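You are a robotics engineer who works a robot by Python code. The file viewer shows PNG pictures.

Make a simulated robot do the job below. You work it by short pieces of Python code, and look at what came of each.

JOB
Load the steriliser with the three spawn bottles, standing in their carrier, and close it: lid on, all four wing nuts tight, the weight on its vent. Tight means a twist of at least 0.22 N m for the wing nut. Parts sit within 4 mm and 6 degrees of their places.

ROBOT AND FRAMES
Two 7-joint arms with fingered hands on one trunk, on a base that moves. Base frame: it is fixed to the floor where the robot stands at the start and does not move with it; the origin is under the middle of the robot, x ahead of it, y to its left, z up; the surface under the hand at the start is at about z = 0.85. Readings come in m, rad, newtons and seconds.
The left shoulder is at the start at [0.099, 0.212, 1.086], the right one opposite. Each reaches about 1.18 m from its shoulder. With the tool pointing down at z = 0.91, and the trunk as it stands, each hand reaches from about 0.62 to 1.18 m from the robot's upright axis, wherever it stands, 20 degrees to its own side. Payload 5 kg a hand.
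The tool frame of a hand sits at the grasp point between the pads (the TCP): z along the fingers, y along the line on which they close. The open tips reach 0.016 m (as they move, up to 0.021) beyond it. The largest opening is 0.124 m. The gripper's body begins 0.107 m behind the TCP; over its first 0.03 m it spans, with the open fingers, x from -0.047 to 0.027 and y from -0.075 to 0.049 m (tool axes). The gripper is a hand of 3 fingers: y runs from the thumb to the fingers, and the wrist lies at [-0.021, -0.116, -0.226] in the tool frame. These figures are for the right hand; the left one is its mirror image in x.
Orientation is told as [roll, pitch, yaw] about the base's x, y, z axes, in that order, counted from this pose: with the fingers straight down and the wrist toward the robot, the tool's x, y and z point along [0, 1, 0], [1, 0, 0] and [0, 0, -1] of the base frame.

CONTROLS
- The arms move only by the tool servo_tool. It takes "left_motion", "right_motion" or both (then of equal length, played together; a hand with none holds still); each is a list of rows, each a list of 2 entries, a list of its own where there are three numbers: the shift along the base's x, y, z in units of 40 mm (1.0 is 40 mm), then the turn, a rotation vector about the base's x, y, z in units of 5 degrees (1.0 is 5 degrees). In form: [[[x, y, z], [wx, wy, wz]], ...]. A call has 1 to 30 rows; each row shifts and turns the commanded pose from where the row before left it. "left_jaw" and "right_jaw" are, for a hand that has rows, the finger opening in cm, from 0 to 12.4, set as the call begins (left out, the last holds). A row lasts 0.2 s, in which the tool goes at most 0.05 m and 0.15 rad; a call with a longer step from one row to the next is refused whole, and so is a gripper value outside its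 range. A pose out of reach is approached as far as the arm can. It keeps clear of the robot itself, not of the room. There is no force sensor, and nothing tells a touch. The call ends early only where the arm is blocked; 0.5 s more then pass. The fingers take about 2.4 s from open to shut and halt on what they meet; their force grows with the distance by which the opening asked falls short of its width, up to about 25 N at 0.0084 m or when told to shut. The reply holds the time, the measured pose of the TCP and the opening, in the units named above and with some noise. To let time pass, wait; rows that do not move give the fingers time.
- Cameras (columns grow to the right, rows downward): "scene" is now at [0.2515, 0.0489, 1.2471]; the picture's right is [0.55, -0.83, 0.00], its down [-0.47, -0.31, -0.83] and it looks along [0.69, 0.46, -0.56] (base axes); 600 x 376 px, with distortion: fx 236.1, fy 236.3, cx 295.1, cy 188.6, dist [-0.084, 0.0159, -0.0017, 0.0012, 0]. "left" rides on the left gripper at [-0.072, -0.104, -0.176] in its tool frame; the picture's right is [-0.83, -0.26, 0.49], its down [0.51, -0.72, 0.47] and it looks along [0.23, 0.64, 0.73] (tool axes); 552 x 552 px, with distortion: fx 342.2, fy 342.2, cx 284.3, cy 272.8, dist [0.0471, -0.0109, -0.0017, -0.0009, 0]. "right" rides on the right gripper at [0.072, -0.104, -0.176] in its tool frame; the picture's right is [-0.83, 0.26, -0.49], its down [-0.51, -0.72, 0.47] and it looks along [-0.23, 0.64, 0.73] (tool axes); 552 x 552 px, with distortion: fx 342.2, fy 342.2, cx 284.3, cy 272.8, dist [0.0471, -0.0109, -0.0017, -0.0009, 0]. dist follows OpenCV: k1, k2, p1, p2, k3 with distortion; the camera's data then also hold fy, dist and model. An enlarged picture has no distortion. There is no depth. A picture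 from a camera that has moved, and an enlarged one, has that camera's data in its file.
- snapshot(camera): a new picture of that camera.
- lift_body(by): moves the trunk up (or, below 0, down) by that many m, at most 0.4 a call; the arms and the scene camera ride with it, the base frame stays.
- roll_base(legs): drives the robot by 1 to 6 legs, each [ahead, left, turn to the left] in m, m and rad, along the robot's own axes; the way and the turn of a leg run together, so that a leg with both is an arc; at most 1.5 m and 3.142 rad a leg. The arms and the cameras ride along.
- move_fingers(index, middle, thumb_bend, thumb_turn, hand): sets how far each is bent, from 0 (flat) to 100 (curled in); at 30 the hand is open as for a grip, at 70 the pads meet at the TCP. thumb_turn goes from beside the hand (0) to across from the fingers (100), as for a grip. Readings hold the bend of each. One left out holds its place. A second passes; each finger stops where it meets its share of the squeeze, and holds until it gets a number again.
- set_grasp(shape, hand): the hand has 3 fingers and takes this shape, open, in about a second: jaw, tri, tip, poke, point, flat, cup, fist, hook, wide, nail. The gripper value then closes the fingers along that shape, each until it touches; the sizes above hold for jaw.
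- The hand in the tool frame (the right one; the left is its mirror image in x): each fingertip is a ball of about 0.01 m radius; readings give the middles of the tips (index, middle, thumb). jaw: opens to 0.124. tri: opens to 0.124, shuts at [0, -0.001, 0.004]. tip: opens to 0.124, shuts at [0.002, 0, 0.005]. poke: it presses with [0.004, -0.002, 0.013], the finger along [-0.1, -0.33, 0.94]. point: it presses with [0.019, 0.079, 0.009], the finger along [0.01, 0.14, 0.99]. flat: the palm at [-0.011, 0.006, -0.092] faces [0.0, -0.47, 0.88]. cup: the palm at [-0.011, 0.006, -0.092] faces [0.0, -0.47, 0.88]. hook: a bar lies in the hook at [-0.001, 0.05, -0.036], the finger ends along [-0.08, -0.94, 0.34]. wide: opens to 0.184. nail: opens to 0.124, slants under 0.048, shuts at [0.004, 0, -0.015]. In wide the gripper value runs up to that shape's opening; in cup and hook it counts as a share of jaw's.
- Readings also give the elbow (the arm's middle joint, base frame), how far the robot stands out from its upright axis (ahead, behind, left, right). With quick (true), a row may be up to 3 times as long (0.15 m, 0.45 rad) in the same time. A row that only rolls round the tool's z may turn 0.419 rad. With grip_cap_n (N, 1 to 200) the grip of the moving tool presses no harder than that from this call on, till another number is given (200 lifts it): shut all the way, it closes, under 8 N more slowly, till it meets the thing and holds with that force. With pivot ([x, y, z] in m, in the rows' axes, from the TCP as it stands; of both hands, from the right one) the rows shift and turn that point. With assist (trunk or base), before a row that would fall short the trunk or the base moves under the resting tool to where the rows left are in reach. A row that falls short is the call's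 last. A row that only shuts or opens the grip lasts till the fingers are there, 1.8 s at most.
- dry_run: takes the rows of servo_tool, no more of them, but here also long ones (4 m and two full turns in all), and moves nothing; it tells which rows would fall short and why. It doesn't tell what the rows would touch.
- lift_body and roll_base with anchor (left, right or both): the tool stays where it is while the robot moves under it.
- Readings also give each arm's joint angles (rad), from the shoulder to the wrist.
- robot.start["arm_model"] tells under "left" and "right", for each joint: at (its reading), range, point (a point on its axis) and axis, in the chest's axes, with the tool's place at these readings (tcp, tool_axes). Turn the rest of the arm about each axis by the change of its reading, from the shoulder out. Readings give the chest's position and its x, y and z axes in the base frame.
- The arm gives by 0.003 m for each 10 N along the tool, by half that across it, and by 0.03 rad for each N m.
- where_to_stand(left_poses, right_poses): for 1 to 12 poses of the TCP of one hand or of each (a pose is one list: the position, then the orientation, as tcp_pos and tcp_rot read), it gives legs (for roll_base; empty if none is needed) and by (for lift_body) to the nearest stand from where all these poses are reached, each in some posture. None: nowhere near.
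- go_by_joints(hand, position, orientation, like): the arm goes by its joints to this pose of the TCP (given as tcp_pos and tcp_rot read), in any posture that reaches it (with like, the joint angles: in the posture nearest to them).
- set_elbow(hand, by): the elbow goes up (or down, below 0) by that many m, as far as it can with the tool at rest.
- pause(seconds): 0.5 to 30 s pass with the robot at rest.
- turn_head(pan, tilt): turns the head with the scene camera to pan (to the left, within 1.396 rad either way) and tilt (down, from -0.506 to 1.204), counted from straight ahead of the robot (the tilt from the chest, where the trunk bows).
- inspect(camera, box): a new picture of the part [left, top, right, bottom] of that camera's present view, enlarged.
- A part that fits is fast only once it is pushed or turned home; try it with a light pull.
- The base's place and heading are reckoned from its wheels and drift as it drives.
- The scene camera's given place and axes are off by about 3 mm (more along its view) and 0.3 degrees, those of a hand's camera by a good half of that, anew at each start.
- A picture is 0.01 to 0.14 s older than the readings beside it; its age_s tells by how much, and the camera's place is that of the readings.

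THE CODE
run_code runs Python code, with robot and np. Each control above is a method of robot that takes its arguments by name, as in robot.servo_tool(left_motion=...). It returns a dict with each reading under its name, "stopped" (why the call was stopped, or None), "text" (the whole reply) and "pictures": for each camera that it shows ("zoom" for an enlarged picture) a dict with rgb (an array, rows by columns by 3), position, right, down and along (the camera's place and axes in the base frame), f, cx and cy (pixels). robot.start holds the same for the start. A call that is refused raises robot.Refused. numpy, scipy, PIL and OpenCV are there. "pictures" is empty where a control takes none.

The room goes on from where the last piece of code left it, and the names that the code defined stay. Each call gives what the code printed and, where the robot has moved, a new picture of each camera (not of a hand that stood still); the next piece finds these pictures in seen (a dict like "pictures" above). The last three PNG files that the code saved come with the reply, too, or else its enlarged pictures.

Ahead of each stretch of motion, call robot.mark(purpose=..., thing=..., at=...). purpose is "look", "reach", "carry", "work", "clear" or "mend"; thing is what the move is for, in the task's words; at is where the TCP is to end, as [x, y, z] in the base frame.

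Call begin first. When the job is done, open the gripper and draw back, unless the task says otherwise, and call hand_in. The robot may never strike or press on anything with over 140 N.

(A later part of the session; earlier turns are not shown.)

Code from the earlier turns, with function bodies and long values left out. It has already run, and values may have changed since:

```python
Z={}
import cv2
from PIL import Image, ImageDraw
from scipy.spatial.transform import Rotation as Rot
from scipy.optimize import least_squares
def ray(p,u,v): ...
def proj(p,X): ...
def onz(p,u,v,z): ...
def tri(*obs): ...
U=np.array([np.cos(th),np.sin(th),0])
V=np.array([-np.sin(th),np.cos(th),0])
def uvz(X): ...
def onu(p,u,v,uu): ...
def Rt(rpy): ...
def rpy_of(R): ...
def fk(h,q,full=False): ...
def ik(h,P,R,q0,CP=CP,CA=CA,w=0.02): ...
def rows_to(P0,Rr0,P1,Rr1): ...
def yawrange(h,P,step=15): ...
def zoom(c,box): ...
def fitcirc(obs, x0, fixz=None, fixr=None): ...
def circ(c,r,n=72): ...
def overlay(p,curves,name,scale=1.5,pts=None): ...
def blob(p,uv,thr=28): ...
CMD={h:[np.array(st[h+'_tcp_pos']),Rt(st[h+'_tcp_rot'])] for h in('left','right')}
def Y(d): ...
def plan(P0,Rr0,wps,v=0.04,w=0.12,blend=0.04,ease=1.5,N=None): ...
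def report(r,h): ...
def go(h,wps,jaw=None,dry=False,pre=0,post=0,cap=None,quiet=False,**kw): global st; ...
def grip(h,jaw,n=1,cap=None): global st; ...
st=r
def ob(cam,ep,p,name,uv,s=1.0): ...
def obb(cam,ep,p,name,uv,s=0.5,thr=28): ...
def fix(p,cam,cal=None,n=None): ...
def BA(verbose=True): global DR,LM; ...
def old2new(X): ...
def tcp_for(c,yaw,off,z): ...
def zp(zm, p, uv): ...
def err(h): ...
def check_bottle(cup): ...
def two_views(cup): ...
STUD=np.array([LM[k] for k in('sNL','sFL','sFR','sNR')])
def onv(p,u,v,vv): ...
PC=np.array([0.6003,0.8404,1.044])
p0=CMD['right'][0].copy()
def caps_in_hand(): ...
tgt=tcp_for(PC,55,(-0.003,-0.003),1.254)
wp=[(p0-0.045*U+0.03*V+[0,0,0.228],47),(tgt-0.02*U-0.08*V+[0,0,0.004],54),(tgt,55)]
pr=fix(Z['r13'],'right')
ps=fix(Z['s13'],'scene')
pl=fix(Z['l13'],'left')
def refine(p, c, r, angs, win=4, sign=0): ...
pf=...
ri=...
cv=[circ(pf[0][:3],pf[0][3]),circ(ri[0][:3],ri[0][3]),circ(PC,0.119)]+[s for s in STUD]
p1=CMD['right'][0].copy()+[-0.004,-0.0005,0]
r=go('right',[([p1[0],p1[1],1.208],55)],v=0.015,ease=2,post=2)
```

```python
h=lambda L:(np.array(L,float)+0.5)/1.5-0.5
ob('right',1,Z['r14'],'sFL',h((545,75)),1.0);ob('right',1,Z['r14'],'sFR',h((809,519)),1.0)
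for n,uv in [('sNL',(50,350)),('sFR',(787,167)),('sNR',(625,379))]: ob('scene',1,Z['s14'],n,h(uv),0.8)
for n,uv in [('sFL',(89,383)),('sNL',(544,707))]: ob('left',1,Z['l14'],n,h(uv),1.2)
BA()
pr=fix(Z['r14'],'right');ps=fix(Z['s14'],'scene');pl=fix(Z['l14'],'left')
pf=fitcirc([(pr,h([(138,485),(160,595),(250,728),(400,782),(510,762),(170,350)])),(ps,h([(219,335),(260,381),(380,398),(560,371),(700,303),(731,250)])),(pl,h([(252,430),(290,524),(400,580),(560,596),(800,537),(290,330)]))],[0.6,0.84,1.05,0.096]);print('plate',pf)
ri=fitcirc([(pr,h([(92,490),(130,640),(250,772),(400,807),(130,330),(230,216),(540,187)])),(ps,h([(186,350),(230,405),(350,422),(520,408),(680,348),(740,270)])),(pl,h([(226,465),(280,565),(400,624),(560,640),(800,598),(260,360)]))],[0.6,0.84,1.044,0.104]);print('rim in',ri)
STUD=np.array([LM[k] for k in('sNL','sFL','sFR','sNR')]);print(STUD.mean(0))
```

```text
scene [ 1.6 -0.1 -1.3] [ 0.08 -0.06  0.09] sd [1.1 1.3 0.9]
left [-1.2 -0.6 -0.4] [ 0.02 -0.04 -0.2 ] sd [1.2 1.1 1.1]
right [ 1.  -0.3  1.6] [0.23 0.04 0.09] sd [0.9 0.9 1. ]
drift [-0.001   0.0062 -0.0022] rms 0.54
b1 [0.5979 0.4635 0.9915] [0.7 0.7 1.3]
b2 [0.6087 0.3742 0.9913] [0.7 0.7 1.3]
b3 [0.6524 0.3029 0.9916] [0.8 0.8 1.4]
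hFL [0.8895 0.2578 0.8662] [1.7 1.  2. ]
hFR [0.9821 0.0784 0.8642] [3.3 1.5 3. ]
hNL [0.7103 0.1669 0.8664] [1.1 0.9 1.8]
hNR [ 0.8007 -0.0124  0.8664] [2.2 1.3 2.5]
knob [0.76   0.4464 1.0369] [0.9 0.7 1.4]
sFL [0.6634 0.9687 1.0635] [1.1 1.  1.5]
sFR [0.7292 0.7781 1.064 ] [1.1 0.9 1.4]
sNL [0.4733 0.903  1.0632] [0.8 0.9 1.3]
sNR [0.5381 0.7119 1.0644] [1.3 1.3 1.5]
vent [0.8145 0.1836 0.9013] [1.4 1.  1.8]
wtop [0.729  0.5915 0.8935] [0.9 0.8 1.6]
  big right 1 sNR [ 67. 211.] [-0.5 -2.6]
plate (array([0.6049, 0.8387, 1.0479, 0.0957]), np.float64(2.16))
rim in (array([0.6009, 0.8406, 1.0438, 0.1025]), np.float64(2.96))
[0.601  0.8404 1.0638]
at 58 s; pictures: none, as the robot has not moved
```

```python
p1=CMD['right'][0].copy()+[-0.0038,0.0015,0]
r=go('right',[([p1[0],p1[1],1.206],55),([p1[0],p1[1],1.19],55)],v=0.006,ease=1,blend=0.002);print(r['right_fingertips'])
if err('right')[2]<0.003:
    r=go('right',[([p1[0],p1[1],1.046],55)],v=0.02,ease=3);print(r['right_fingertips'])
Z['r15']=zoom('right',[40,250,342,552])
```

```text
right t 59.1 stop None pos [0.5945 0.8474 1.1905] rpy [-0.2  0.1 54.9] err mm [2.7 1.8 0.5] deg [-0.18 -0.15 -0.05] w 0.0083
[[0.0094, 0.0093, 0.0036], [-0.0178, 0.0088, 0.0037], [-0.0002, -0.0191, 0.0034]]
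right t 61.8 stop None pos [0.5913 0.8485 1.0474] rpy [-0.2  0.1 54.9] err mm [-0.5  2.9  1.4] deg [-0.18 -0.15 -0.05] w 0.0089
[[0.0083, 0.0079, 0.0038], [-0.016, 0.0111, 0.0037], [-0.0003, -0.0202, 0.0027]]
at 62 s; pictures: scene, right, 152_zoom.png
```

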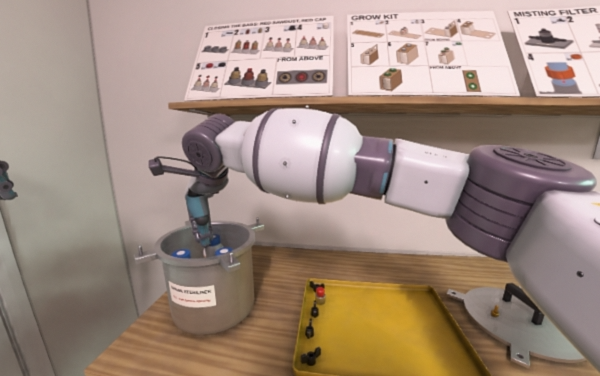

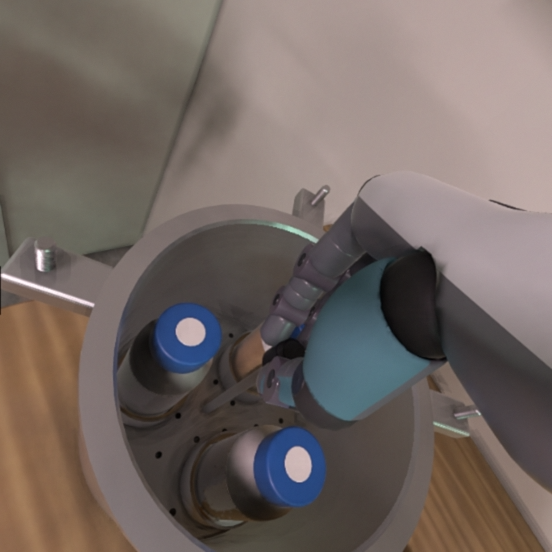

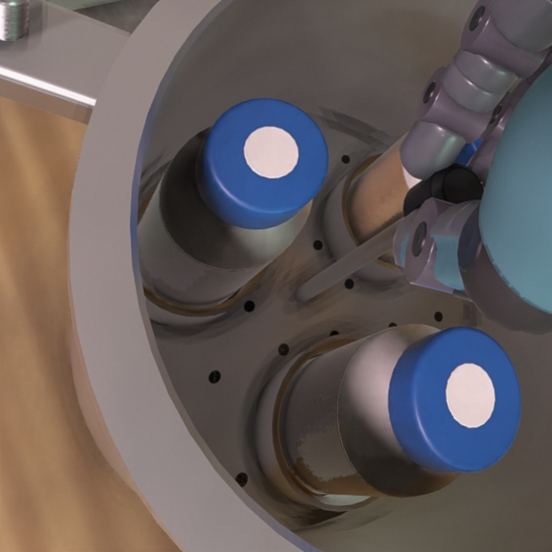

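```python
pr=fix(Z['r15'],'right')
print('ref14',onz(fix(Z['r14'],'right'),*h((458,434)),1.0485),'ref13',onz(fix(Z['r13'],'right'),*h((449,428)),1.096))
print('now',onz(pr,303,294,0.887))
rr=fix(seen['right'],'right');print('studs',onz(rr,45,243,1.0635),onz(rr,326,189,1.0635),onz(rr,477,412,1.0635))
ps_=robot.snapshot(camera='scene')['pictures']['scene'];zs=zoom('scene',[160,225,250,275]);zl=zoom('left',[400,0,552,152])
print('capA',onz(pr,*blob(pr,(271,151)),1.0225),'capB',onz(pr,*blob(pr,(470,395)),1.0225))
```

```text
ref14 [0.606  0.838  1.0485] ref13 [0.6057 0.8427 1.096 ]
now [0.5976 0.8379 0.887 ]
studs [0.474  0.9037 1.0635] [0.6628 0.9677 1.0635] [0.7242 0.7781 1.0635]
capA [0.5453 0.8702 1.0225] capB [0.5965 0.7827 1.0225]
at 62 s; pictures: 155_zoom.png, 156_zoom.png
```

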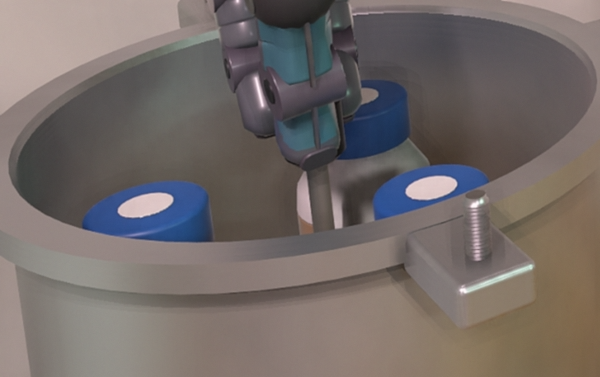

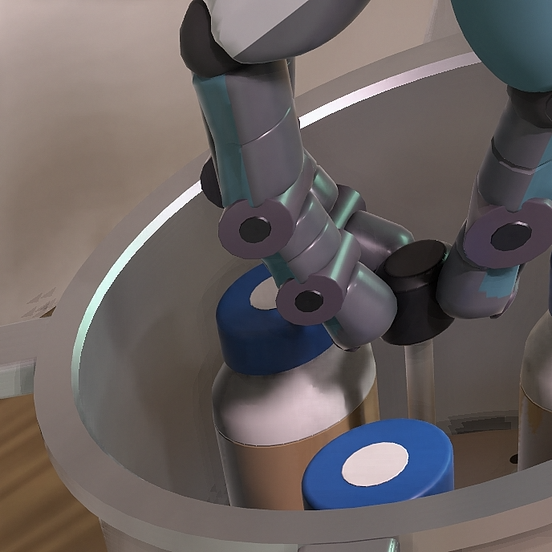

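```python
p1=CMD['right'][0].copy()+[0.003,0.0012,0]
r=go('right',[([p1[0],p1[1],1.043],55),([p1[0],p1[1],1.0345],55)],v=0.004,ease=1,blend=0.002,post=1);print(r['right_fingertips'])
Z['r16']=zoom('right',[40,250,342,552]);pr=fix(Z['r16'],'right')
zs=zoom('scene',[160,225,250,275]);zl=zoom('left',[400,0,552,152])
```

```text
right t 63.1 stop None pos [0.5962 0.8479 1.0358] rpy [-0.2 -0.1 54.9] err mm [1.4 1.1 1.3] deg [-0.05 -0.17 -0.11] w 0.0088
[[0.0082, 0.0082, 0.0035], [-0.0154, 0.0118, 0.0044], [-0.0008, -0.0213, 0.0043]]
at 63 s; pictures: scene, right, 158_zoom.png, 159_zoom.png, 160_zoom.png
```

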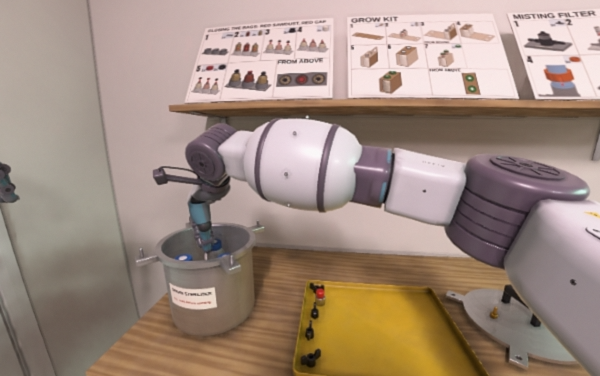

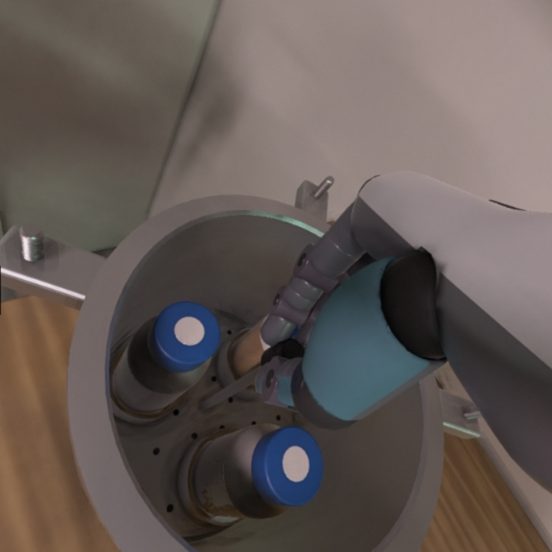

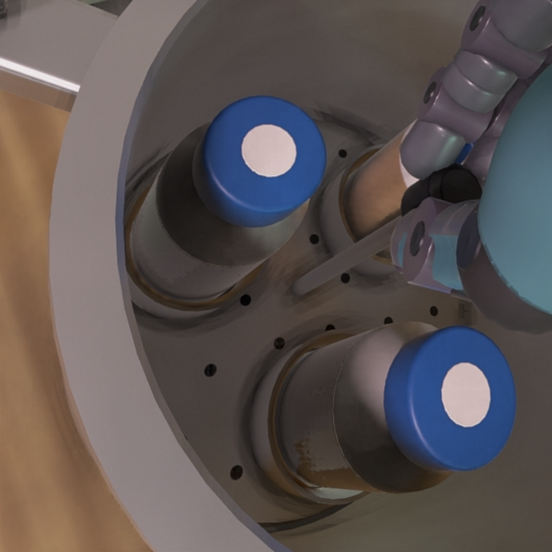

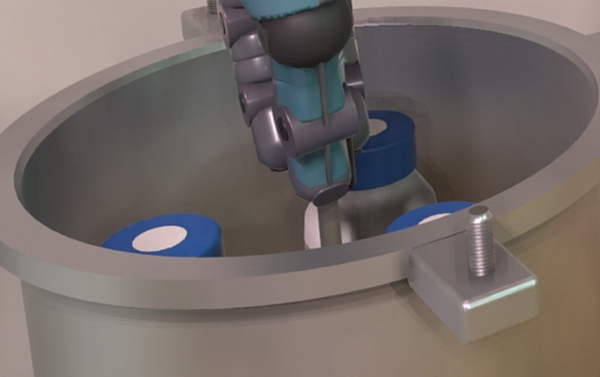

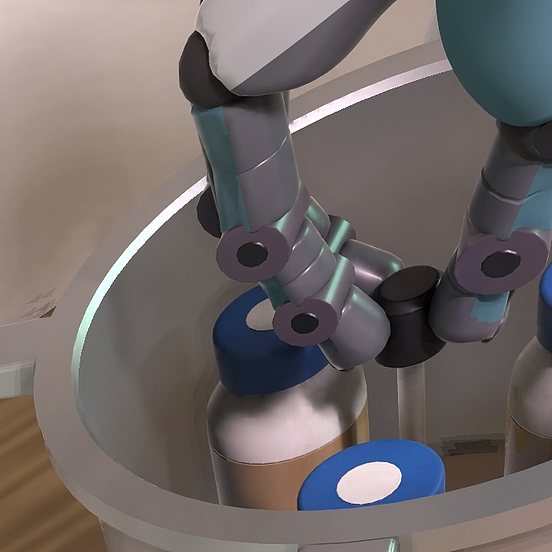

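```python
print('foot',onz(pr,298,288,0.876))
r=go('right',[([p1[0],p1[1],1.031],55)],v=0.004,ease=1,post=1);print(r['right_fingertips'])
Z['r17']=zoom('right',[40,250,342,552]);pr=fix(Z['r17'],'right')
zl2=zoom('left',[400,0,552,152])
print(blob(zl,(365,483)),blob(zl2,(365,486)))
```

```text
foot [0.6008 0.8417 0.876 ]
right t 63.8 stop None pos [0.595  0.8474 1.0361] rpy [-0.2 -0.1 54.9] err mm [0.2 0.6 5.1] deg [-0.   -0.21 -0.11] w 0.0088
[[0.0082, 0.0082, 0.0035], [-0.0154, 0.0118, 0.0044], [-0.0008, -0.0213, 0.0043]]
(np.float64(368.3342147012163), np.float64(482.806980433633)) (np.float64(363.8039936941671), np.float64(486.04571728849186))
at 64 s; pictures: scene, 163_zoom.png, 164_zoom.png
```

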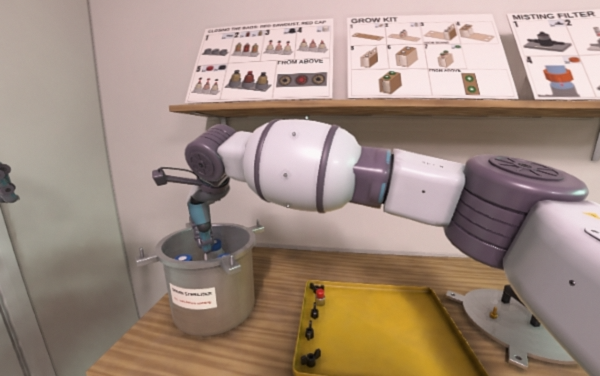

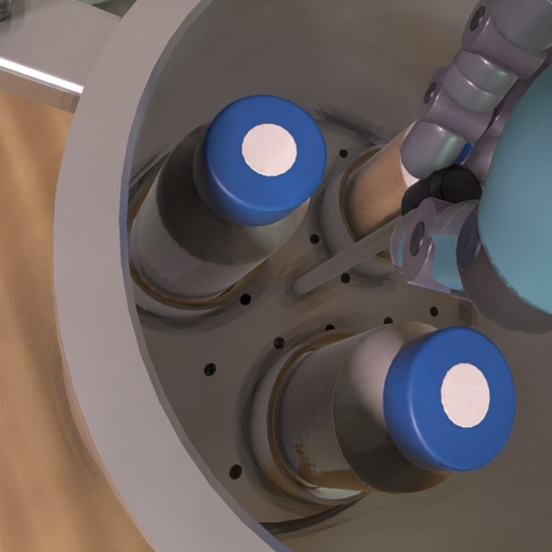

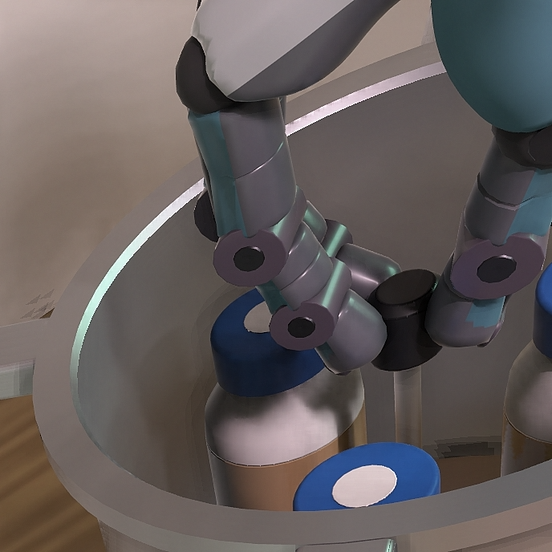

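```python
a=fix(Z['s_lid'],'scene');b=fix(Z['r_lid'],'right')
for nm,u1,u2 in [('far end top',(267,76),(333,147)),('near end top',(296,147),(333,280)),('near post foot L',(267,211),(295,333)),('near post foot R',(293,214),(323,338))]:
    X,e=tri((a,*u1),(b,*u2));print(nm,old2new(X),e)
H=np.array([LM[k] for k in('hNL','hFL','hFR','hNR')]);LC=H.mean(0);print(LC,np.degrees(np.arctan2(*(H-LC)[:,1::-1].T)),np.linalg.norm(H-LC,axis=1))
p1=CMD['right'][0].copy()
t=tcp_for(LC,116.8,(-0.003,0),0.96)
wp=[([p1[0],p1[1],1.12],55),(PC-0.2*V+[0,0,0.08],70),(t+0.08*V+[0,0,0.06],110),(t,116.8)]
go('right',wp,dry=True)
t2=tcp_for(PC,109,(-0.003,0),1.125)
rows,_,_=plan(*CMD['right'],wp+[(t-[0,0,0.05],116.8),(t+0.1*V+[0,0,0.16],112),(t2,109),(t2-[0,0,0.04],109)],v=0.09,w=0.3,ease=0.5)
print(len(rows),robot.dry_run(right_motion=rows)['text'])
```

```text
far end top [0.8855 0.1424 0.9256] [0.3 0.3]
near end top [0.81   0.1053 0.924 ] [0.9 0.9]
near post foot L [0.8027 0.1093 0.8796] [0.1 0.1]
near post foot R [0.8096 0.0957 0.8787] [0.3 0.3]
[0.8456 0.1227 0.8658] [ 161.9036   72.0087  -17.976  -108.416 ] [0.1424 0.142  0.1435 0.1423]
24 every row is in reach
right fingertips at the last pose, as now bent (base frame): [[0.834, 0.126, 0.957], [0.853, 0.139, 0.957], [0.855, 0.104, 0.957]]
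21 every row is in reach
right fingertips at the last pose, as now bent (base frame): [[0.589, 0.845, 1.082], [0.61, 0.855, 1.082], [0.607, 0.82, 1.082]]
at 64 s; pictures: scene
```

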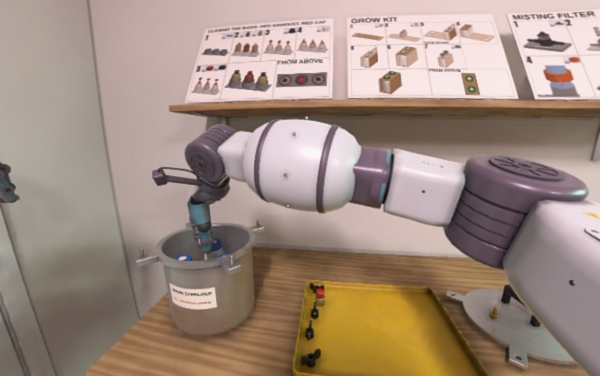

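```python
robot.mark(purpose='clear',thing='carrier',at=[0.595,0.847,1.12])
go('right',[([p1[0],p1[1],1.034],55)],jaw=4.2,post=3)
robot.mark(purpose='reach',thing='lid',at=[0.846,0.123,0.92])
t=tcp_for(LC,116.8,(-0.003,0),0.965)
wp=[([p1[0],p1[1],1.125],55),(PC-0.22*V+[0,0,0.075],70),(t+0.06*V+[0,0,0.06],112),(t,116.8)]
r=go('right',wp,v=0.045,w=0.13,ease=2);print(r['text'])
Z['s18']=zoom('scene',[135,205,275,290])
Z['l18']=zoom('left',[370,0,552,182])
```

```text
right t 65.9 stop None pos [0.5962 0.8494 1.0362] rpy [-0.2  0.1 54.9] err mm [1.4 2.6 2.2] deg [-0.18 -0.15 -0.11] w 0.043
right t 70.7 stop None pos [0.842  0.1227 0.9648] rpy [ -0.4   0.1 116.6] err mm [-1.   1.4 -0.2] deg [ 0.08 -0.41 -0.2 ] w 0.0431
clock: 70.7
left_tcp_pos: [0.2681, 1.0706, 1.1874]
left_tcp_rot: [-0.001, 0.0, 0.286]
left_gripper_width: 0.1236
left_shape: jaw
left_bend: [30.0, 30.0, 30.0, 97.0]
left_fingertips: [[-0.0089, 0.0705, 0.0039], [0.016, 0.0706, 0.0047], [0.0003, -0.0711, 0.0025]]
left_joint angles: [0.635, 1.449, 0.911, 1.866, 1.553, -1.855, 0.206]
left_elbow: [-0.1189, 1.0303, 1.0582]
right_tcp_pos: [0.842, 0.1227, 0.9648]
right_tcp_rot: [-0.007, 0.002, 2.035]
right_gripper_width: 0.0431
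right_shape: jaw
right_bend: [57.0, 56.0, 56.0, 100.0]
right_fingertips: [[0.0097, 0.0302, 0.0056], [-0.0165, 0.03, 0.0036], [0.0009, -0.0316, 0.0028]]
right_joint angles: [2.089, 0.963, -1.131, 1.14, 2.03, -1.826, -1.435]
right_elbow: [0.5096, -0.1124, 1.0732]
right joints allow a turn about the tool's z of: [4.538, -1.396]
trunk travel left (down, up): [-0.275, 0.288]
robot x, y, heading: [-0.0381, 0.3374, 0.29]
stands out: [0.876, 0.297, 0.765, 0.699]
chest position: [0.0408, 0.3612, 1.1024]
chest axes: [[0.7764, 0.2282, -0.5875], [-0.2819, 0.9594, 0.0], [0.5637, 0.1656, 0.8092]]
head pan, tilt: [0.148, 0.222]
at 71 s; pictures: scene, right, 171_zoom.png, 172_zoom.png
```

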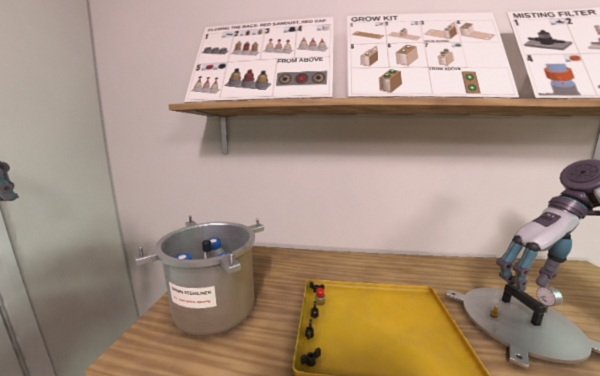

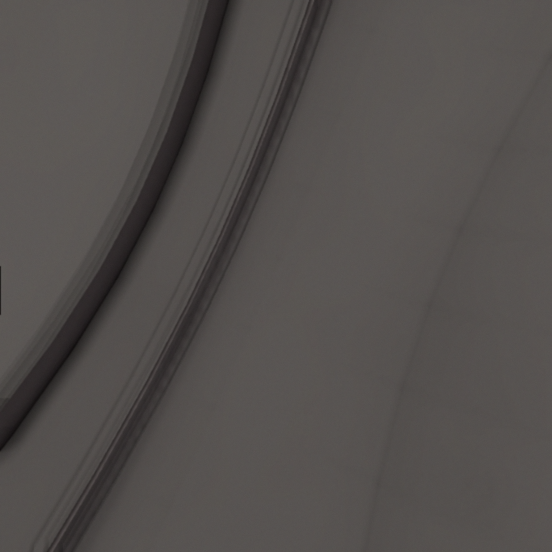

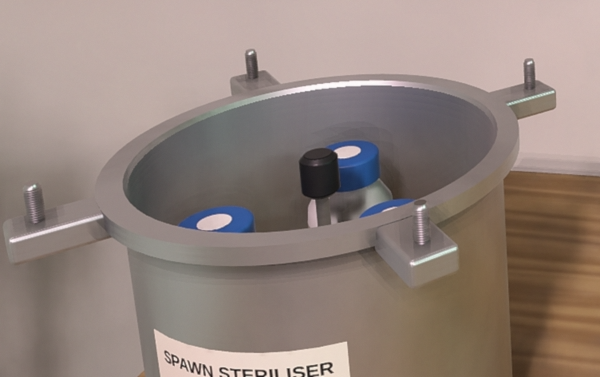

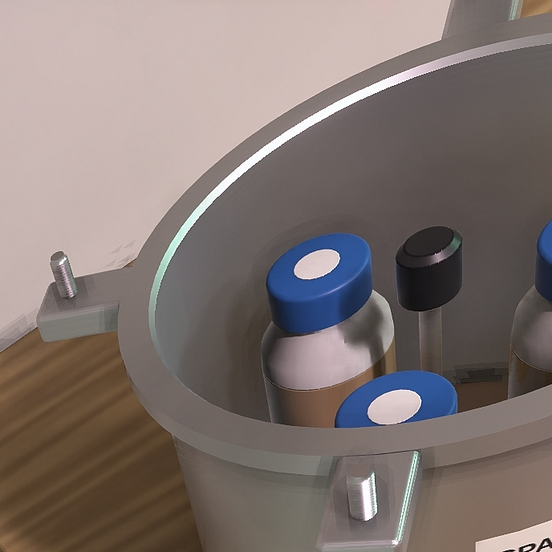

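```python
ps=fix(Z['s18'],'scene');pl=fix(Z['l18'],'left')
print('knob',tri((ps,318,155),(pl,430,240)),'sNL',tri((ps,31,187),(pl,361,473)),'sFL',tri((ps,250,51),(pl,59,257)))
print('capA',tri((ps,*blob(ps,(214,222))),(pl,*blob(pl,(394,406)))),'capC',tri((ps,346,152),(pl,*blob(pl,(316,264)))))
Z['s19']=zoom('scene',[440,250,600,376]);Z['s19b']=zoom('scene',[485,260,570,330])
ps=fix(Z['s19'],'scene')
P=np.array(st['right_tcp_pos']);R=Rt(st['right_tcp_rot'])
cv=[x for x in H]+[P+R@np.array(t) for t in st['right_fingertips']]+[np.array([[0.8855,0.1424,0.925],[0.81,0.1053,0.925]]),LC+[0,0,0.059]]
overlay(ps,cv,'o1.png',2);overlay(fix(Z['s19b'],'scene'),cv,'o2.png',2)
```

```text
knob (array([0.5995, 0.8426, 1.0383]), array([0.9, 0.9])) sNL (array([0.4733, 0.9034, 1.063 ]), array([0.6, 0.6])) sFL (array([0.6634, 0.9692, 1.064 ]), array([0.1, 0.1]))
capA (array([0.5478, 0.8724, 1.0131]), array([0.3, 0.3])) capC (array([0.649 , 0.8713, 1.0129]), array([0.5, 0.5]))
at 71 s; pictures: o1.png, o2.png
```

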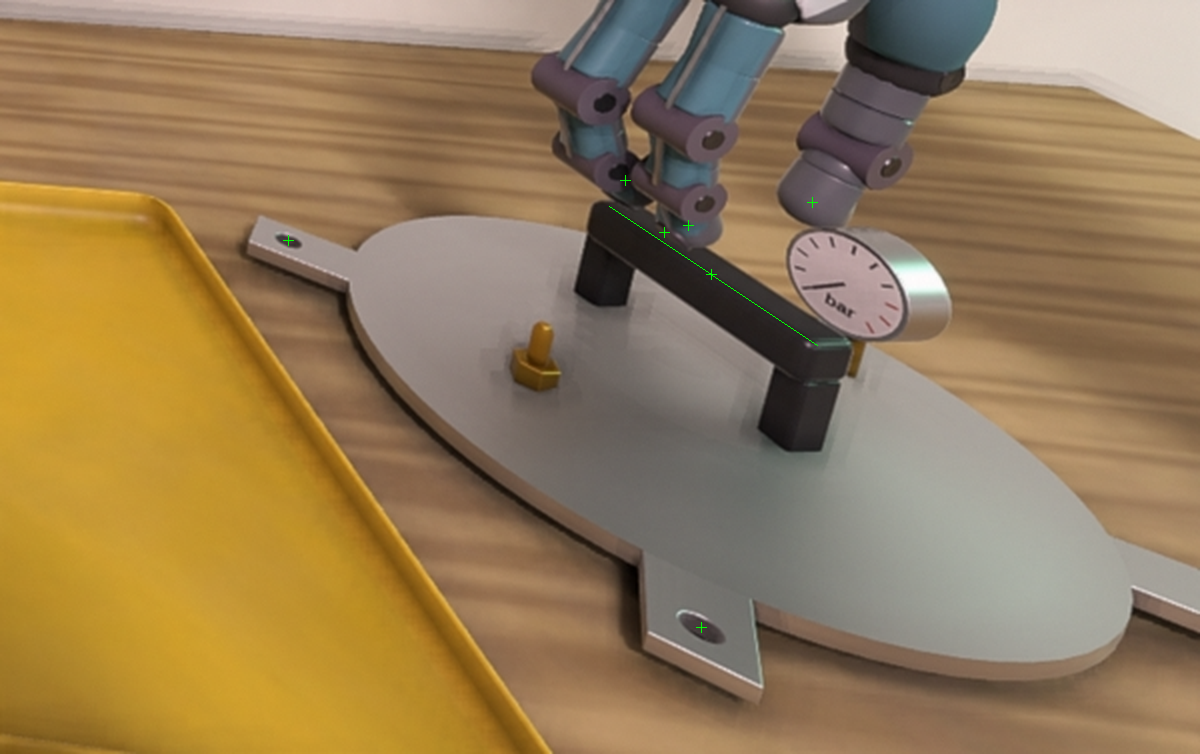

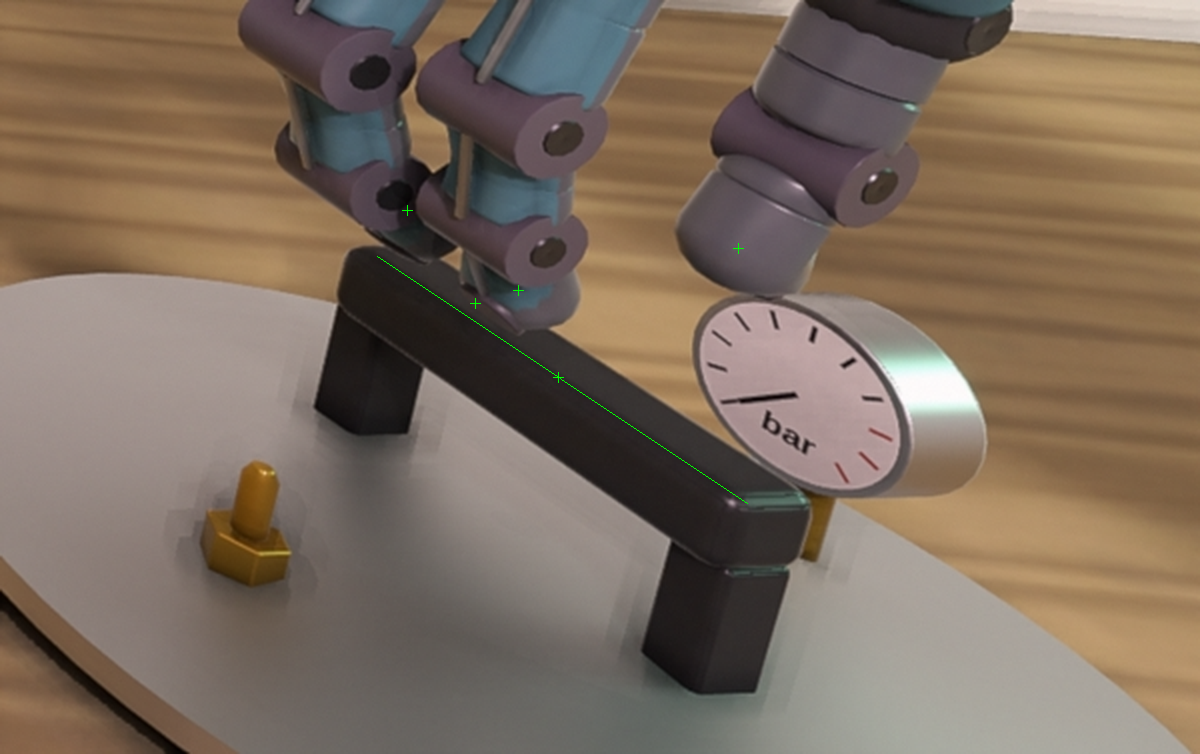

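```python
ps=fix(Z['s19b'],'scene')
g=tri((fix(Z['s_lid'],'scene'),379,128),(fix(Z['r_lid'],'right'),441,247))[0];g=old2new(g);print('gauge face',g,np.linalg.norm((g-LC)[:2]))
e=err('right')*[0.8,0.8,0]
hc=np.array([0.8465,0.1232,0.92])
go('right',[(tcp_for(hc,116.8,(-0.003,-0.001),0.9205)-e,116.8)],v=0.012,jaw=3.3,pre=1)
grip('right',0)
Z['s20']=zoom('scene',[485,260,570,330])
```

```text
gauge face [0.8738 0.0683 0.9167] 0.06126792572794872
right t 73.0 stop None pos [0.8456 0.1225 0.9219] rpy [ -0.4   0.2 116.6] err mm [1.5 0.9 1.4] deg [ 0.03 -0.44 -0.2 ] w 0.0317
right t 74.1 stop None pos [0.8454 0.124  0.9203] rpy [ -0.4   0.2 116.6] err mm [ 1.3  2.4 -0.2] deg [ 0.03 -0.44 -0.2 ] w 0.0174
   tips [[0.0092, 0.0182, 0.0052], [-0.0144, 0.0177, 0.0051], [0.0002, -0.0185, 0.0034]] bend [65.0, 64.0, 64.0, 100.0]
at 74 s; pictures: scene, right, 178_zoom.png
```

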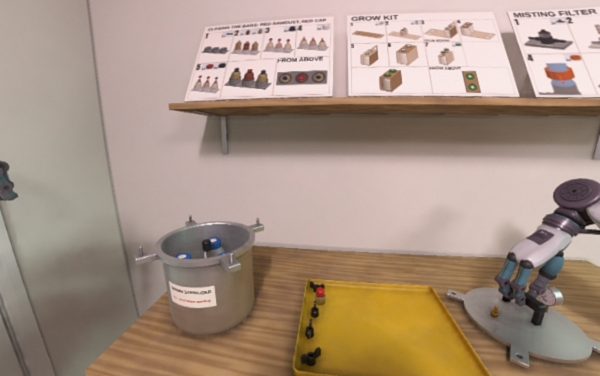

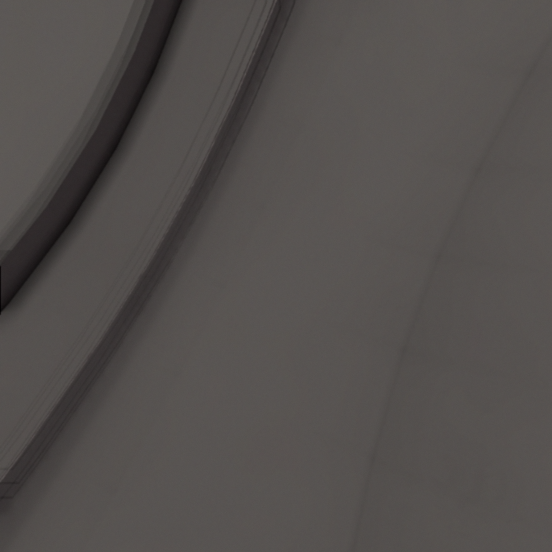

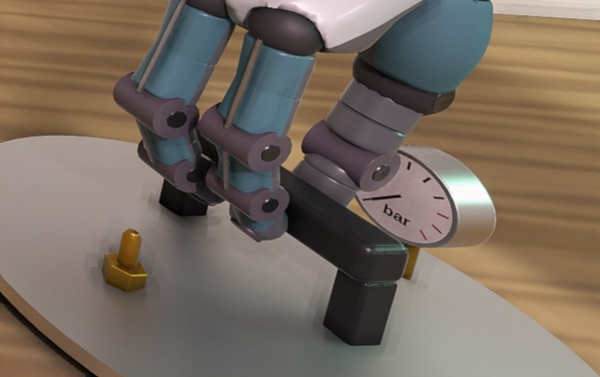

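```python
robot.mark(purpose='carry',thing='lid onto the steriliser',at=[0.600,0.840,1.105])
p0=CMD['right'][0].copy()
r=go('right',[(p0+[0,0,0.035],116.8)],v=0.012,ease=2);print(r['right_fingertips'])
Z['s21']=zoom('scene',[440,240,600,366]);ps=fix(Z['s21'],'scene')
dz=st['right_tcp_pos'][2]-0.9203
overlay(ps,[x+[0,0,dz] for x in H]+[LM['vent']+[0,0,dz]],'o1.png',2)
```

```text
right t 76.3 stop None pos [0.8474 0.1218 0.9576] rpy [ -0.3   0.2 116.6] err mm [3.3 0.2 2.1] deg [-0.02 -0.33 -0.2 ] w 0.0163
[[0.0078, 0.017, 0.0047], [-0.0144, 0.0177, 0.0051], [0.0002, -0.0185, 0.0034]]
at 76 s; pictures: scene, right, o1.png
```

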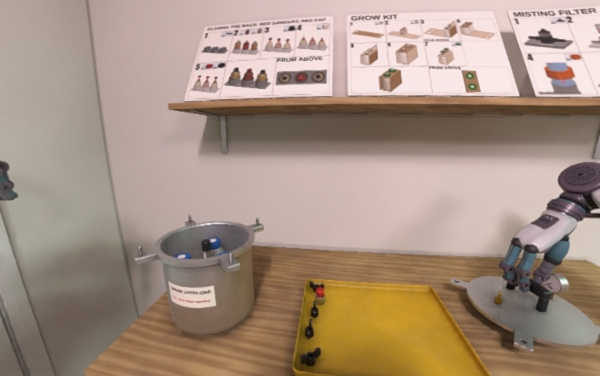

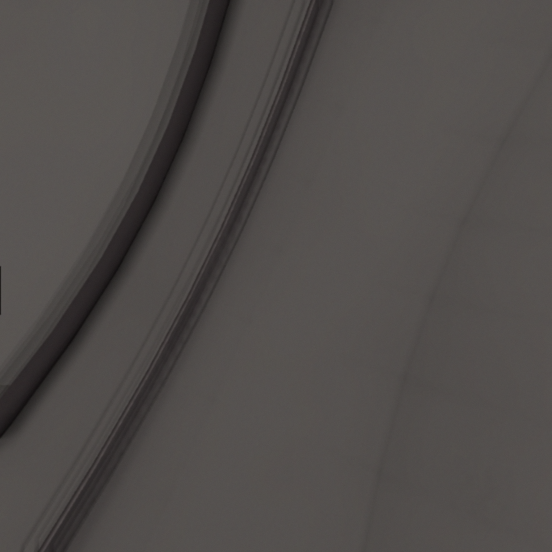

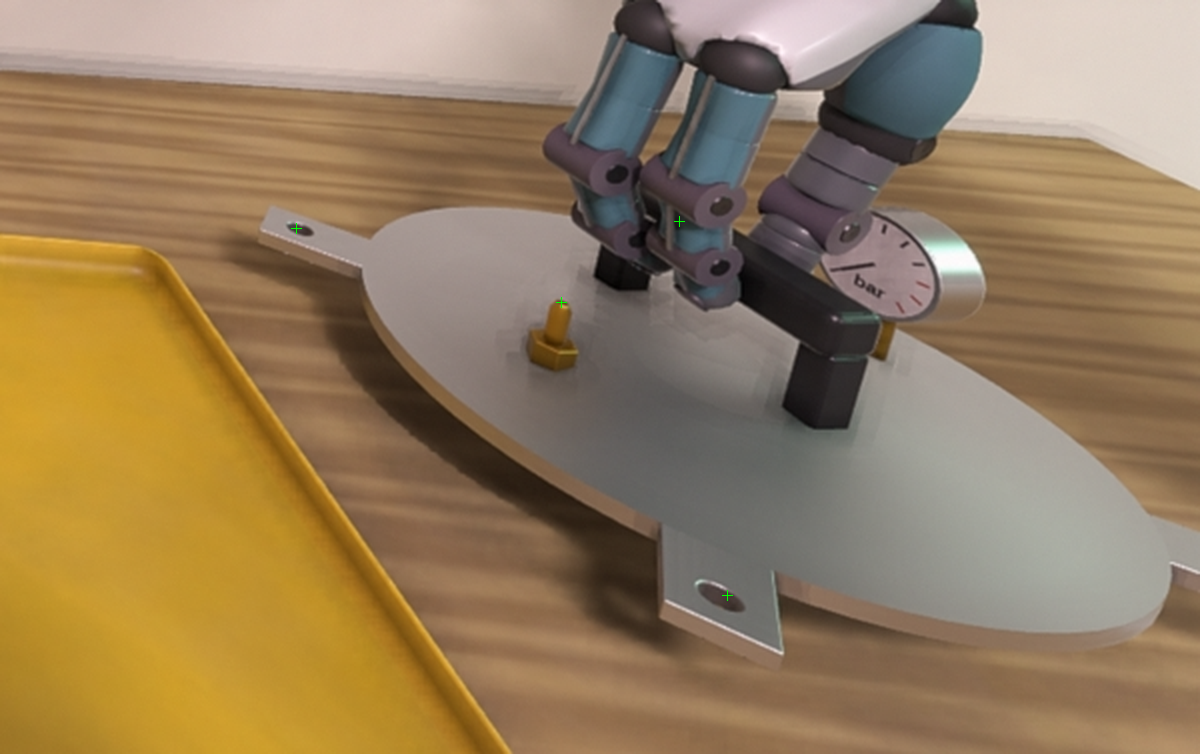

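```python
STUD=np.array([LM[k] for k in('sNL','sFL','sFR','sNR')]);PC=STUD.mean(0)
sa=np.degrees(np.arctan2(*(STUD-PC)[:,1::-1].T));ha=np.degrees(np.arctan2(*(H-LC)[:,1::-1].T));dA=np.mean(sa-ha);print(sa,dA)
offL=Y(116.6).T@(LC-np.array([0.8454,0.124,0.9203]));print(offL)
yawL=116.8+dA
t2=tcp_for(PC,yawL,offL,1.140)
wp=[(p0-0.03*U+0.22*V+[0,0,0.225],112),(t2-0.02*V+[0,0,0.004],yawL),(t2,yawL)]
go('right',wp,dry=True,v=0.036,ease=3.5,blend=0.1)
r=go('right',wp,v=0.036,ease=3.5,blend=0.1);print(r['right_fingertips'],r['right_joint angles'])
Z['s22']=zoom('scene',[128,190,278,284])
Z['l22']=zoom('left',[370,0,552,182])
```

```text
[ 153.8886   64.0513  -25.9111 -116.0757] -7.891826552571085
[ 0.0004 -0.0013  0.0545]
27 every row is in reach
right fingertips at the last pose, as now bent (base frame): [[0.589, 0.857, 1.135], [0.611, 0.865, 1.135], [0.608, 0.825, 1.137]]
right t 82.7 stop None pos [0.6029 0.8416 1.1411] rpy [ -0.2   0.1 108.7] err mm [ 1.9 -0.2  1.1] deg [ 0.   -0.18 -0.16] w 0.0158
[[0.0099, 0.0167, 0.0055], [-0.0163, 0.0183, 0.0042], [-0.0003, -0.0189, 0.0033]] [2.433, -0.031, -1.286, 1.018, 1.941, -1.356, -0.497]
at 83 s; pictures: scene, right, 185_zoom.png, 186_zoom.png
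```

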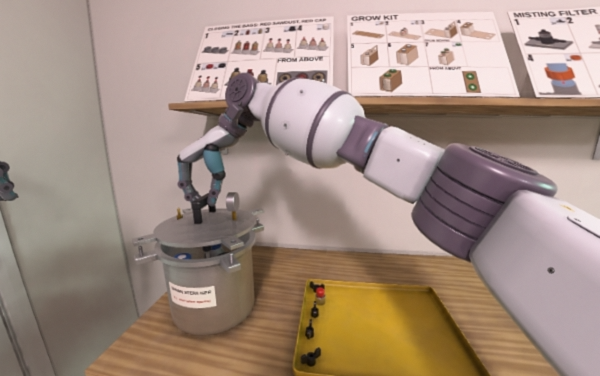

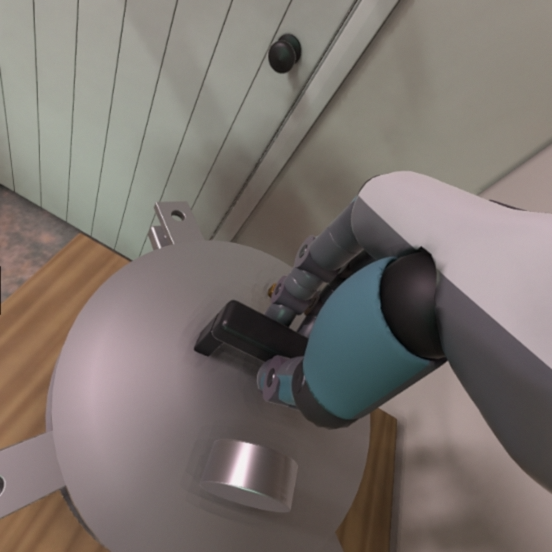

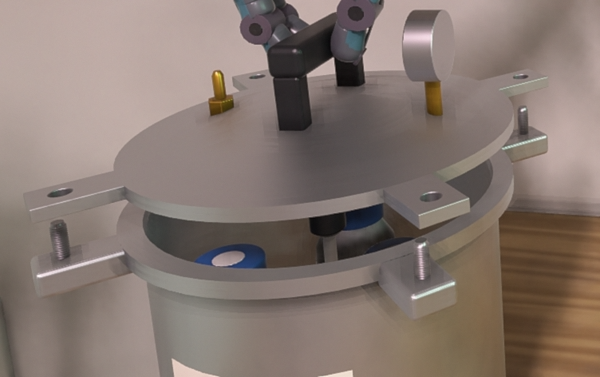

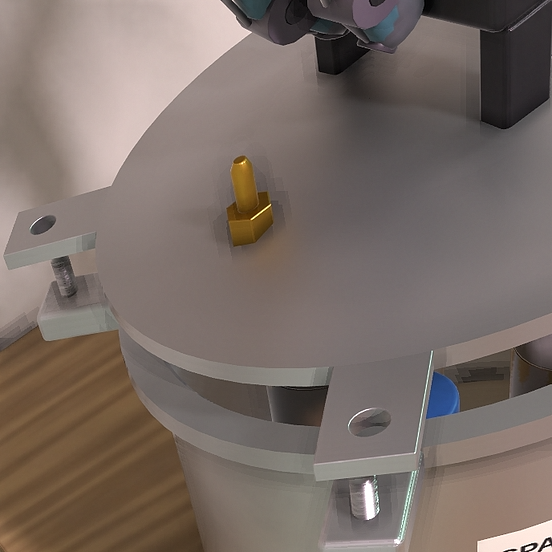

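```python
def zat(cam,X,cur=None):
    p=(cur or robot.snapshot(camera=cam)['pictures'][cam]);c=proj(p,np.array(X));W,Hh=(600,376) if cam=='scene' else (552,552)
    w,h_=(45,28) if cam=='scene' else (44,44)
    x=np.clip(c[0],w,W-w);y=np.clip(c[1],h_,Hh-h_)
    return zoom(cam,[x-w,y-h_,x+w,y+h_])
def montage(items,name,size=400,cols=3,gamma=1.0):
    # items: (pic_fixed, centre3d, half_px, curves); returns mapping
    n=len(items);rows=(n+cols-1)//cols;M=Image.new('RGB',(size*cols,size*rows));maps=[]
    for i,(p,X,half,cv) in enumerate(items):
        c=np.round(proj(p,np.array(X))).astype(int);im=Image.fromarray(np.asarray(p['rgb']).astype('uint8')).crop((c[0]-half,c[1]-half,c[0]+half,c[1]+half)).resize((size,size),Image.BICUBIC)
        if gamma!=1: im=im.point(lambda x:255*(x/255)**gamma)
        s=size/(2*half);d=ImageDraw.Draw(im)
        for k in cv:
            q=(np.atleast_2d(proj(p,k))-(c-half)+0.5)*s-0.5
            if len(q)==1: d.line([q[0,0]-4,q[0,1],q[0,0]+4,q[0,1]],fill=(255,0,0));d.line([q[0,0],q[0,1]-4,q[0,0],q[0,1]+4],fill=(255,0,0))
            else: d.line([tuple(x) for x in q],fill=(0,255,0),width=1)
        o=np.array([size*(i%cols),size*(i//cols)]);M.paste(im,tuple(o));maps.append((o,c-half,s))
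    M.save(name)
    def back(x,y):
        i=int(x//size+cols*(y//size));o,c0,s=maps[i];return items[i][0],*((np.array([x,y])-o+0.5)/s-0.5+c0)
    return back
P=np.array(st['right_tcp_pos']);zl=P[2]-0.0545
ZZ=[('scene',0),('scene',3),('scene',2),('left',0),('left',1),('right',0)]
cur={c:robot.snapshot(camera=c)['pictures'][c] for c in('scene','left','right')}
raw=[zat(c,STUD[i]+[0,0,0.008],cur[c]) for c,i in ZZ]
items=[(fix(z,c),STUD[i]+[0,0,0.006],{'scene':75,'left':150,'right':150}[c],[]) for z,(c,i) in zip(raw,ZZ)]
back=montage(items,'o1.png')
```

```text
at 83 s; pictures: o1.png
```

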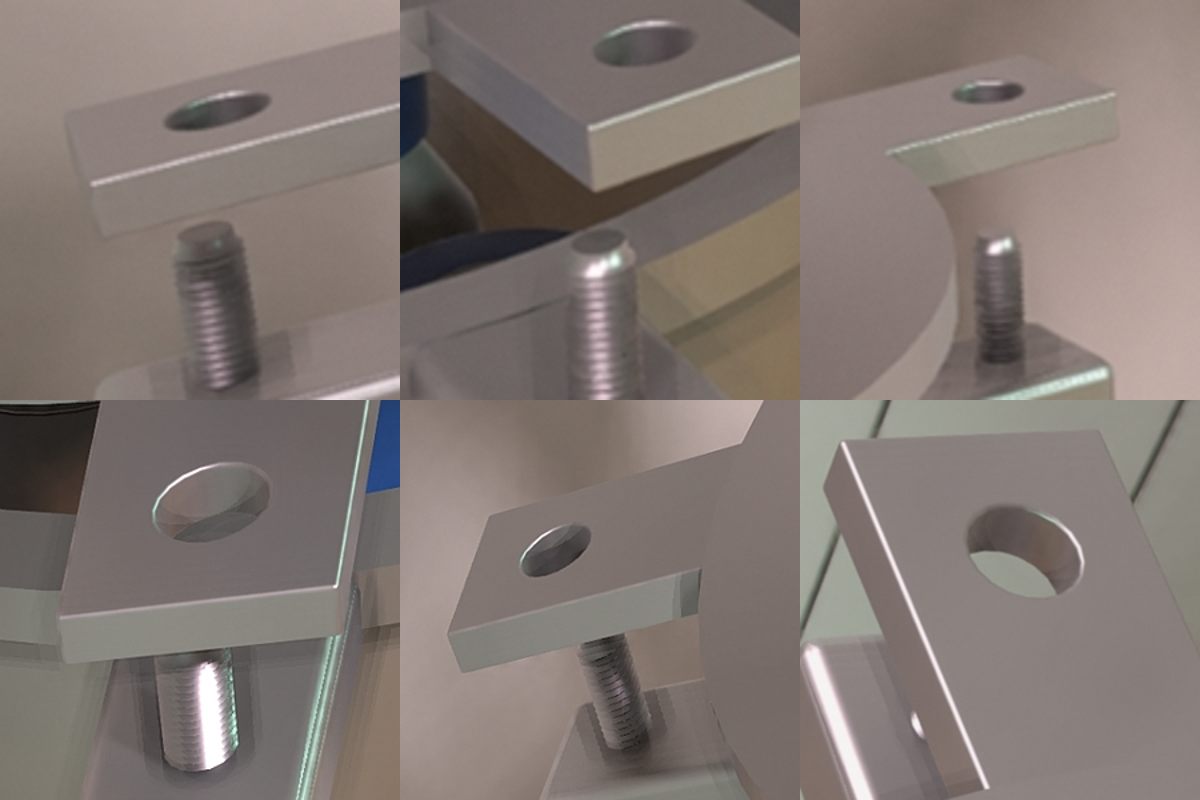

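```python
for nm,xy,i in [('sNL',(206,234),0),('sNR',(600,241),1),('sFR',(998,238),2)]:
    ob('scene',1,raw[i],nm,back(*xy)[1:],0.7)
for nm,uv in [('sNL',(31,187)),('sFL',(250,51)),('sFR',(529,60)),('sNR',(419,203))]: ob('scene',1,Z['s18'],nm,uv,0.8)
for nm,uv in [('sNL',(361,473)),('sFL',(59,257))]: ob('left',1,Z['l18'],nm,uv,1.2)
hobs=[(0,0,(217,110)),(1,3,(643,43)),(2,2,(988,91)),(3,0,(211,502)),(4,1,(555,550)),(5,0,(1025,552))]
hob=[(ZZ[i][0],raw[i],k,np.array(back(*xy)[1:])) for i,k,xy in hobs]+[('scene',Z['s22'],1,np.array([257,76.])),('left',Z['l22'],4,np.array([241,160.])),('scene',Z['s22'],4,np.array([217.5,71.]))]
BA(False)
STUD=np.array([LM[k] for k in('sNL','sFL','sFR','sNR')]);PC=STUD.mean(0);print(STUD,PC)
RH=0.1423
def lidpts(x):
    a=np.radians([153.9,63.9,-26.1,-116.1]);L=np.c_[RH*np.cos(a),RH*np.sin(a),0*a];L=np.r_[L,[[0.0685*np.cos(np.radians(108.9)),0.0685*np.sin(np.radians(108.9)),0.0353]]]
    return L@Rot.from_rotvec(x[3:6]).as_matrix().T+x[:3]
def fitlid(hob):
    def f(x):
        L=lidpts(x);return np.concatenate([(proj(fix(p,c),L[k])-uv)/p['f']*np.linalg.norm(L[k]-p['position'])*1000*(0.4 if k==4 else 1) for c,p,k,uv in hob])
    s=least_squares(f,np.r_[PC+[0,0,0.02],0,0,0],x_scale=[1e-3]*3+[1e-2]*3);print('res mm',s.fun.round(1));print('lid',s.x[:3],np.degrees(s.x[3:]).round(2));print('holes-studs mm\n',((lidpts(s.x)[:4]-STUD)*1000).round(1));return s.x
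xl=fitlid(hob)
items=[(fix(z,c),STUD[i]+[0,0,0.006],{'scene':75,'left':150,'right':150}[c],[circ(lidpts(xl)[i],0.0055),circ(STUD[i],0.003),circ(STUD[i]-[0,0,0.02],0.004)]) for z,(c,i) in zip(raw,ZZ)]
montage(items,'o1.png')
```

```text
[[0.4733 0.9029 1.0635]
 [0.6634 0.9686 1.0639]
 [0.7292 0.7783 1.0639]
 [0.5384 0.7123 1.0647]] [0.6011 0.8405 1.064 ]
res mm [-0.1 -0.1 -0.1 -0.1 -0.4  0.1  0.1 -0.2  0.5 -0.4  0.4  0.6 -0.4  0.1 -0.1  0.4 -0.4  0.1]
lid [0.6055 0.8423 1.0834] [-1.09 -0.33  2.03]
holes-studs mm
 [[ 2.2 -2.6 18. ]
 [ 0.1  3.6 17.4]
 [ 6.2  5.9 21.5]
 [ 9.1  0.1 20.8]]
at 83 s; pictures: o1.png
```

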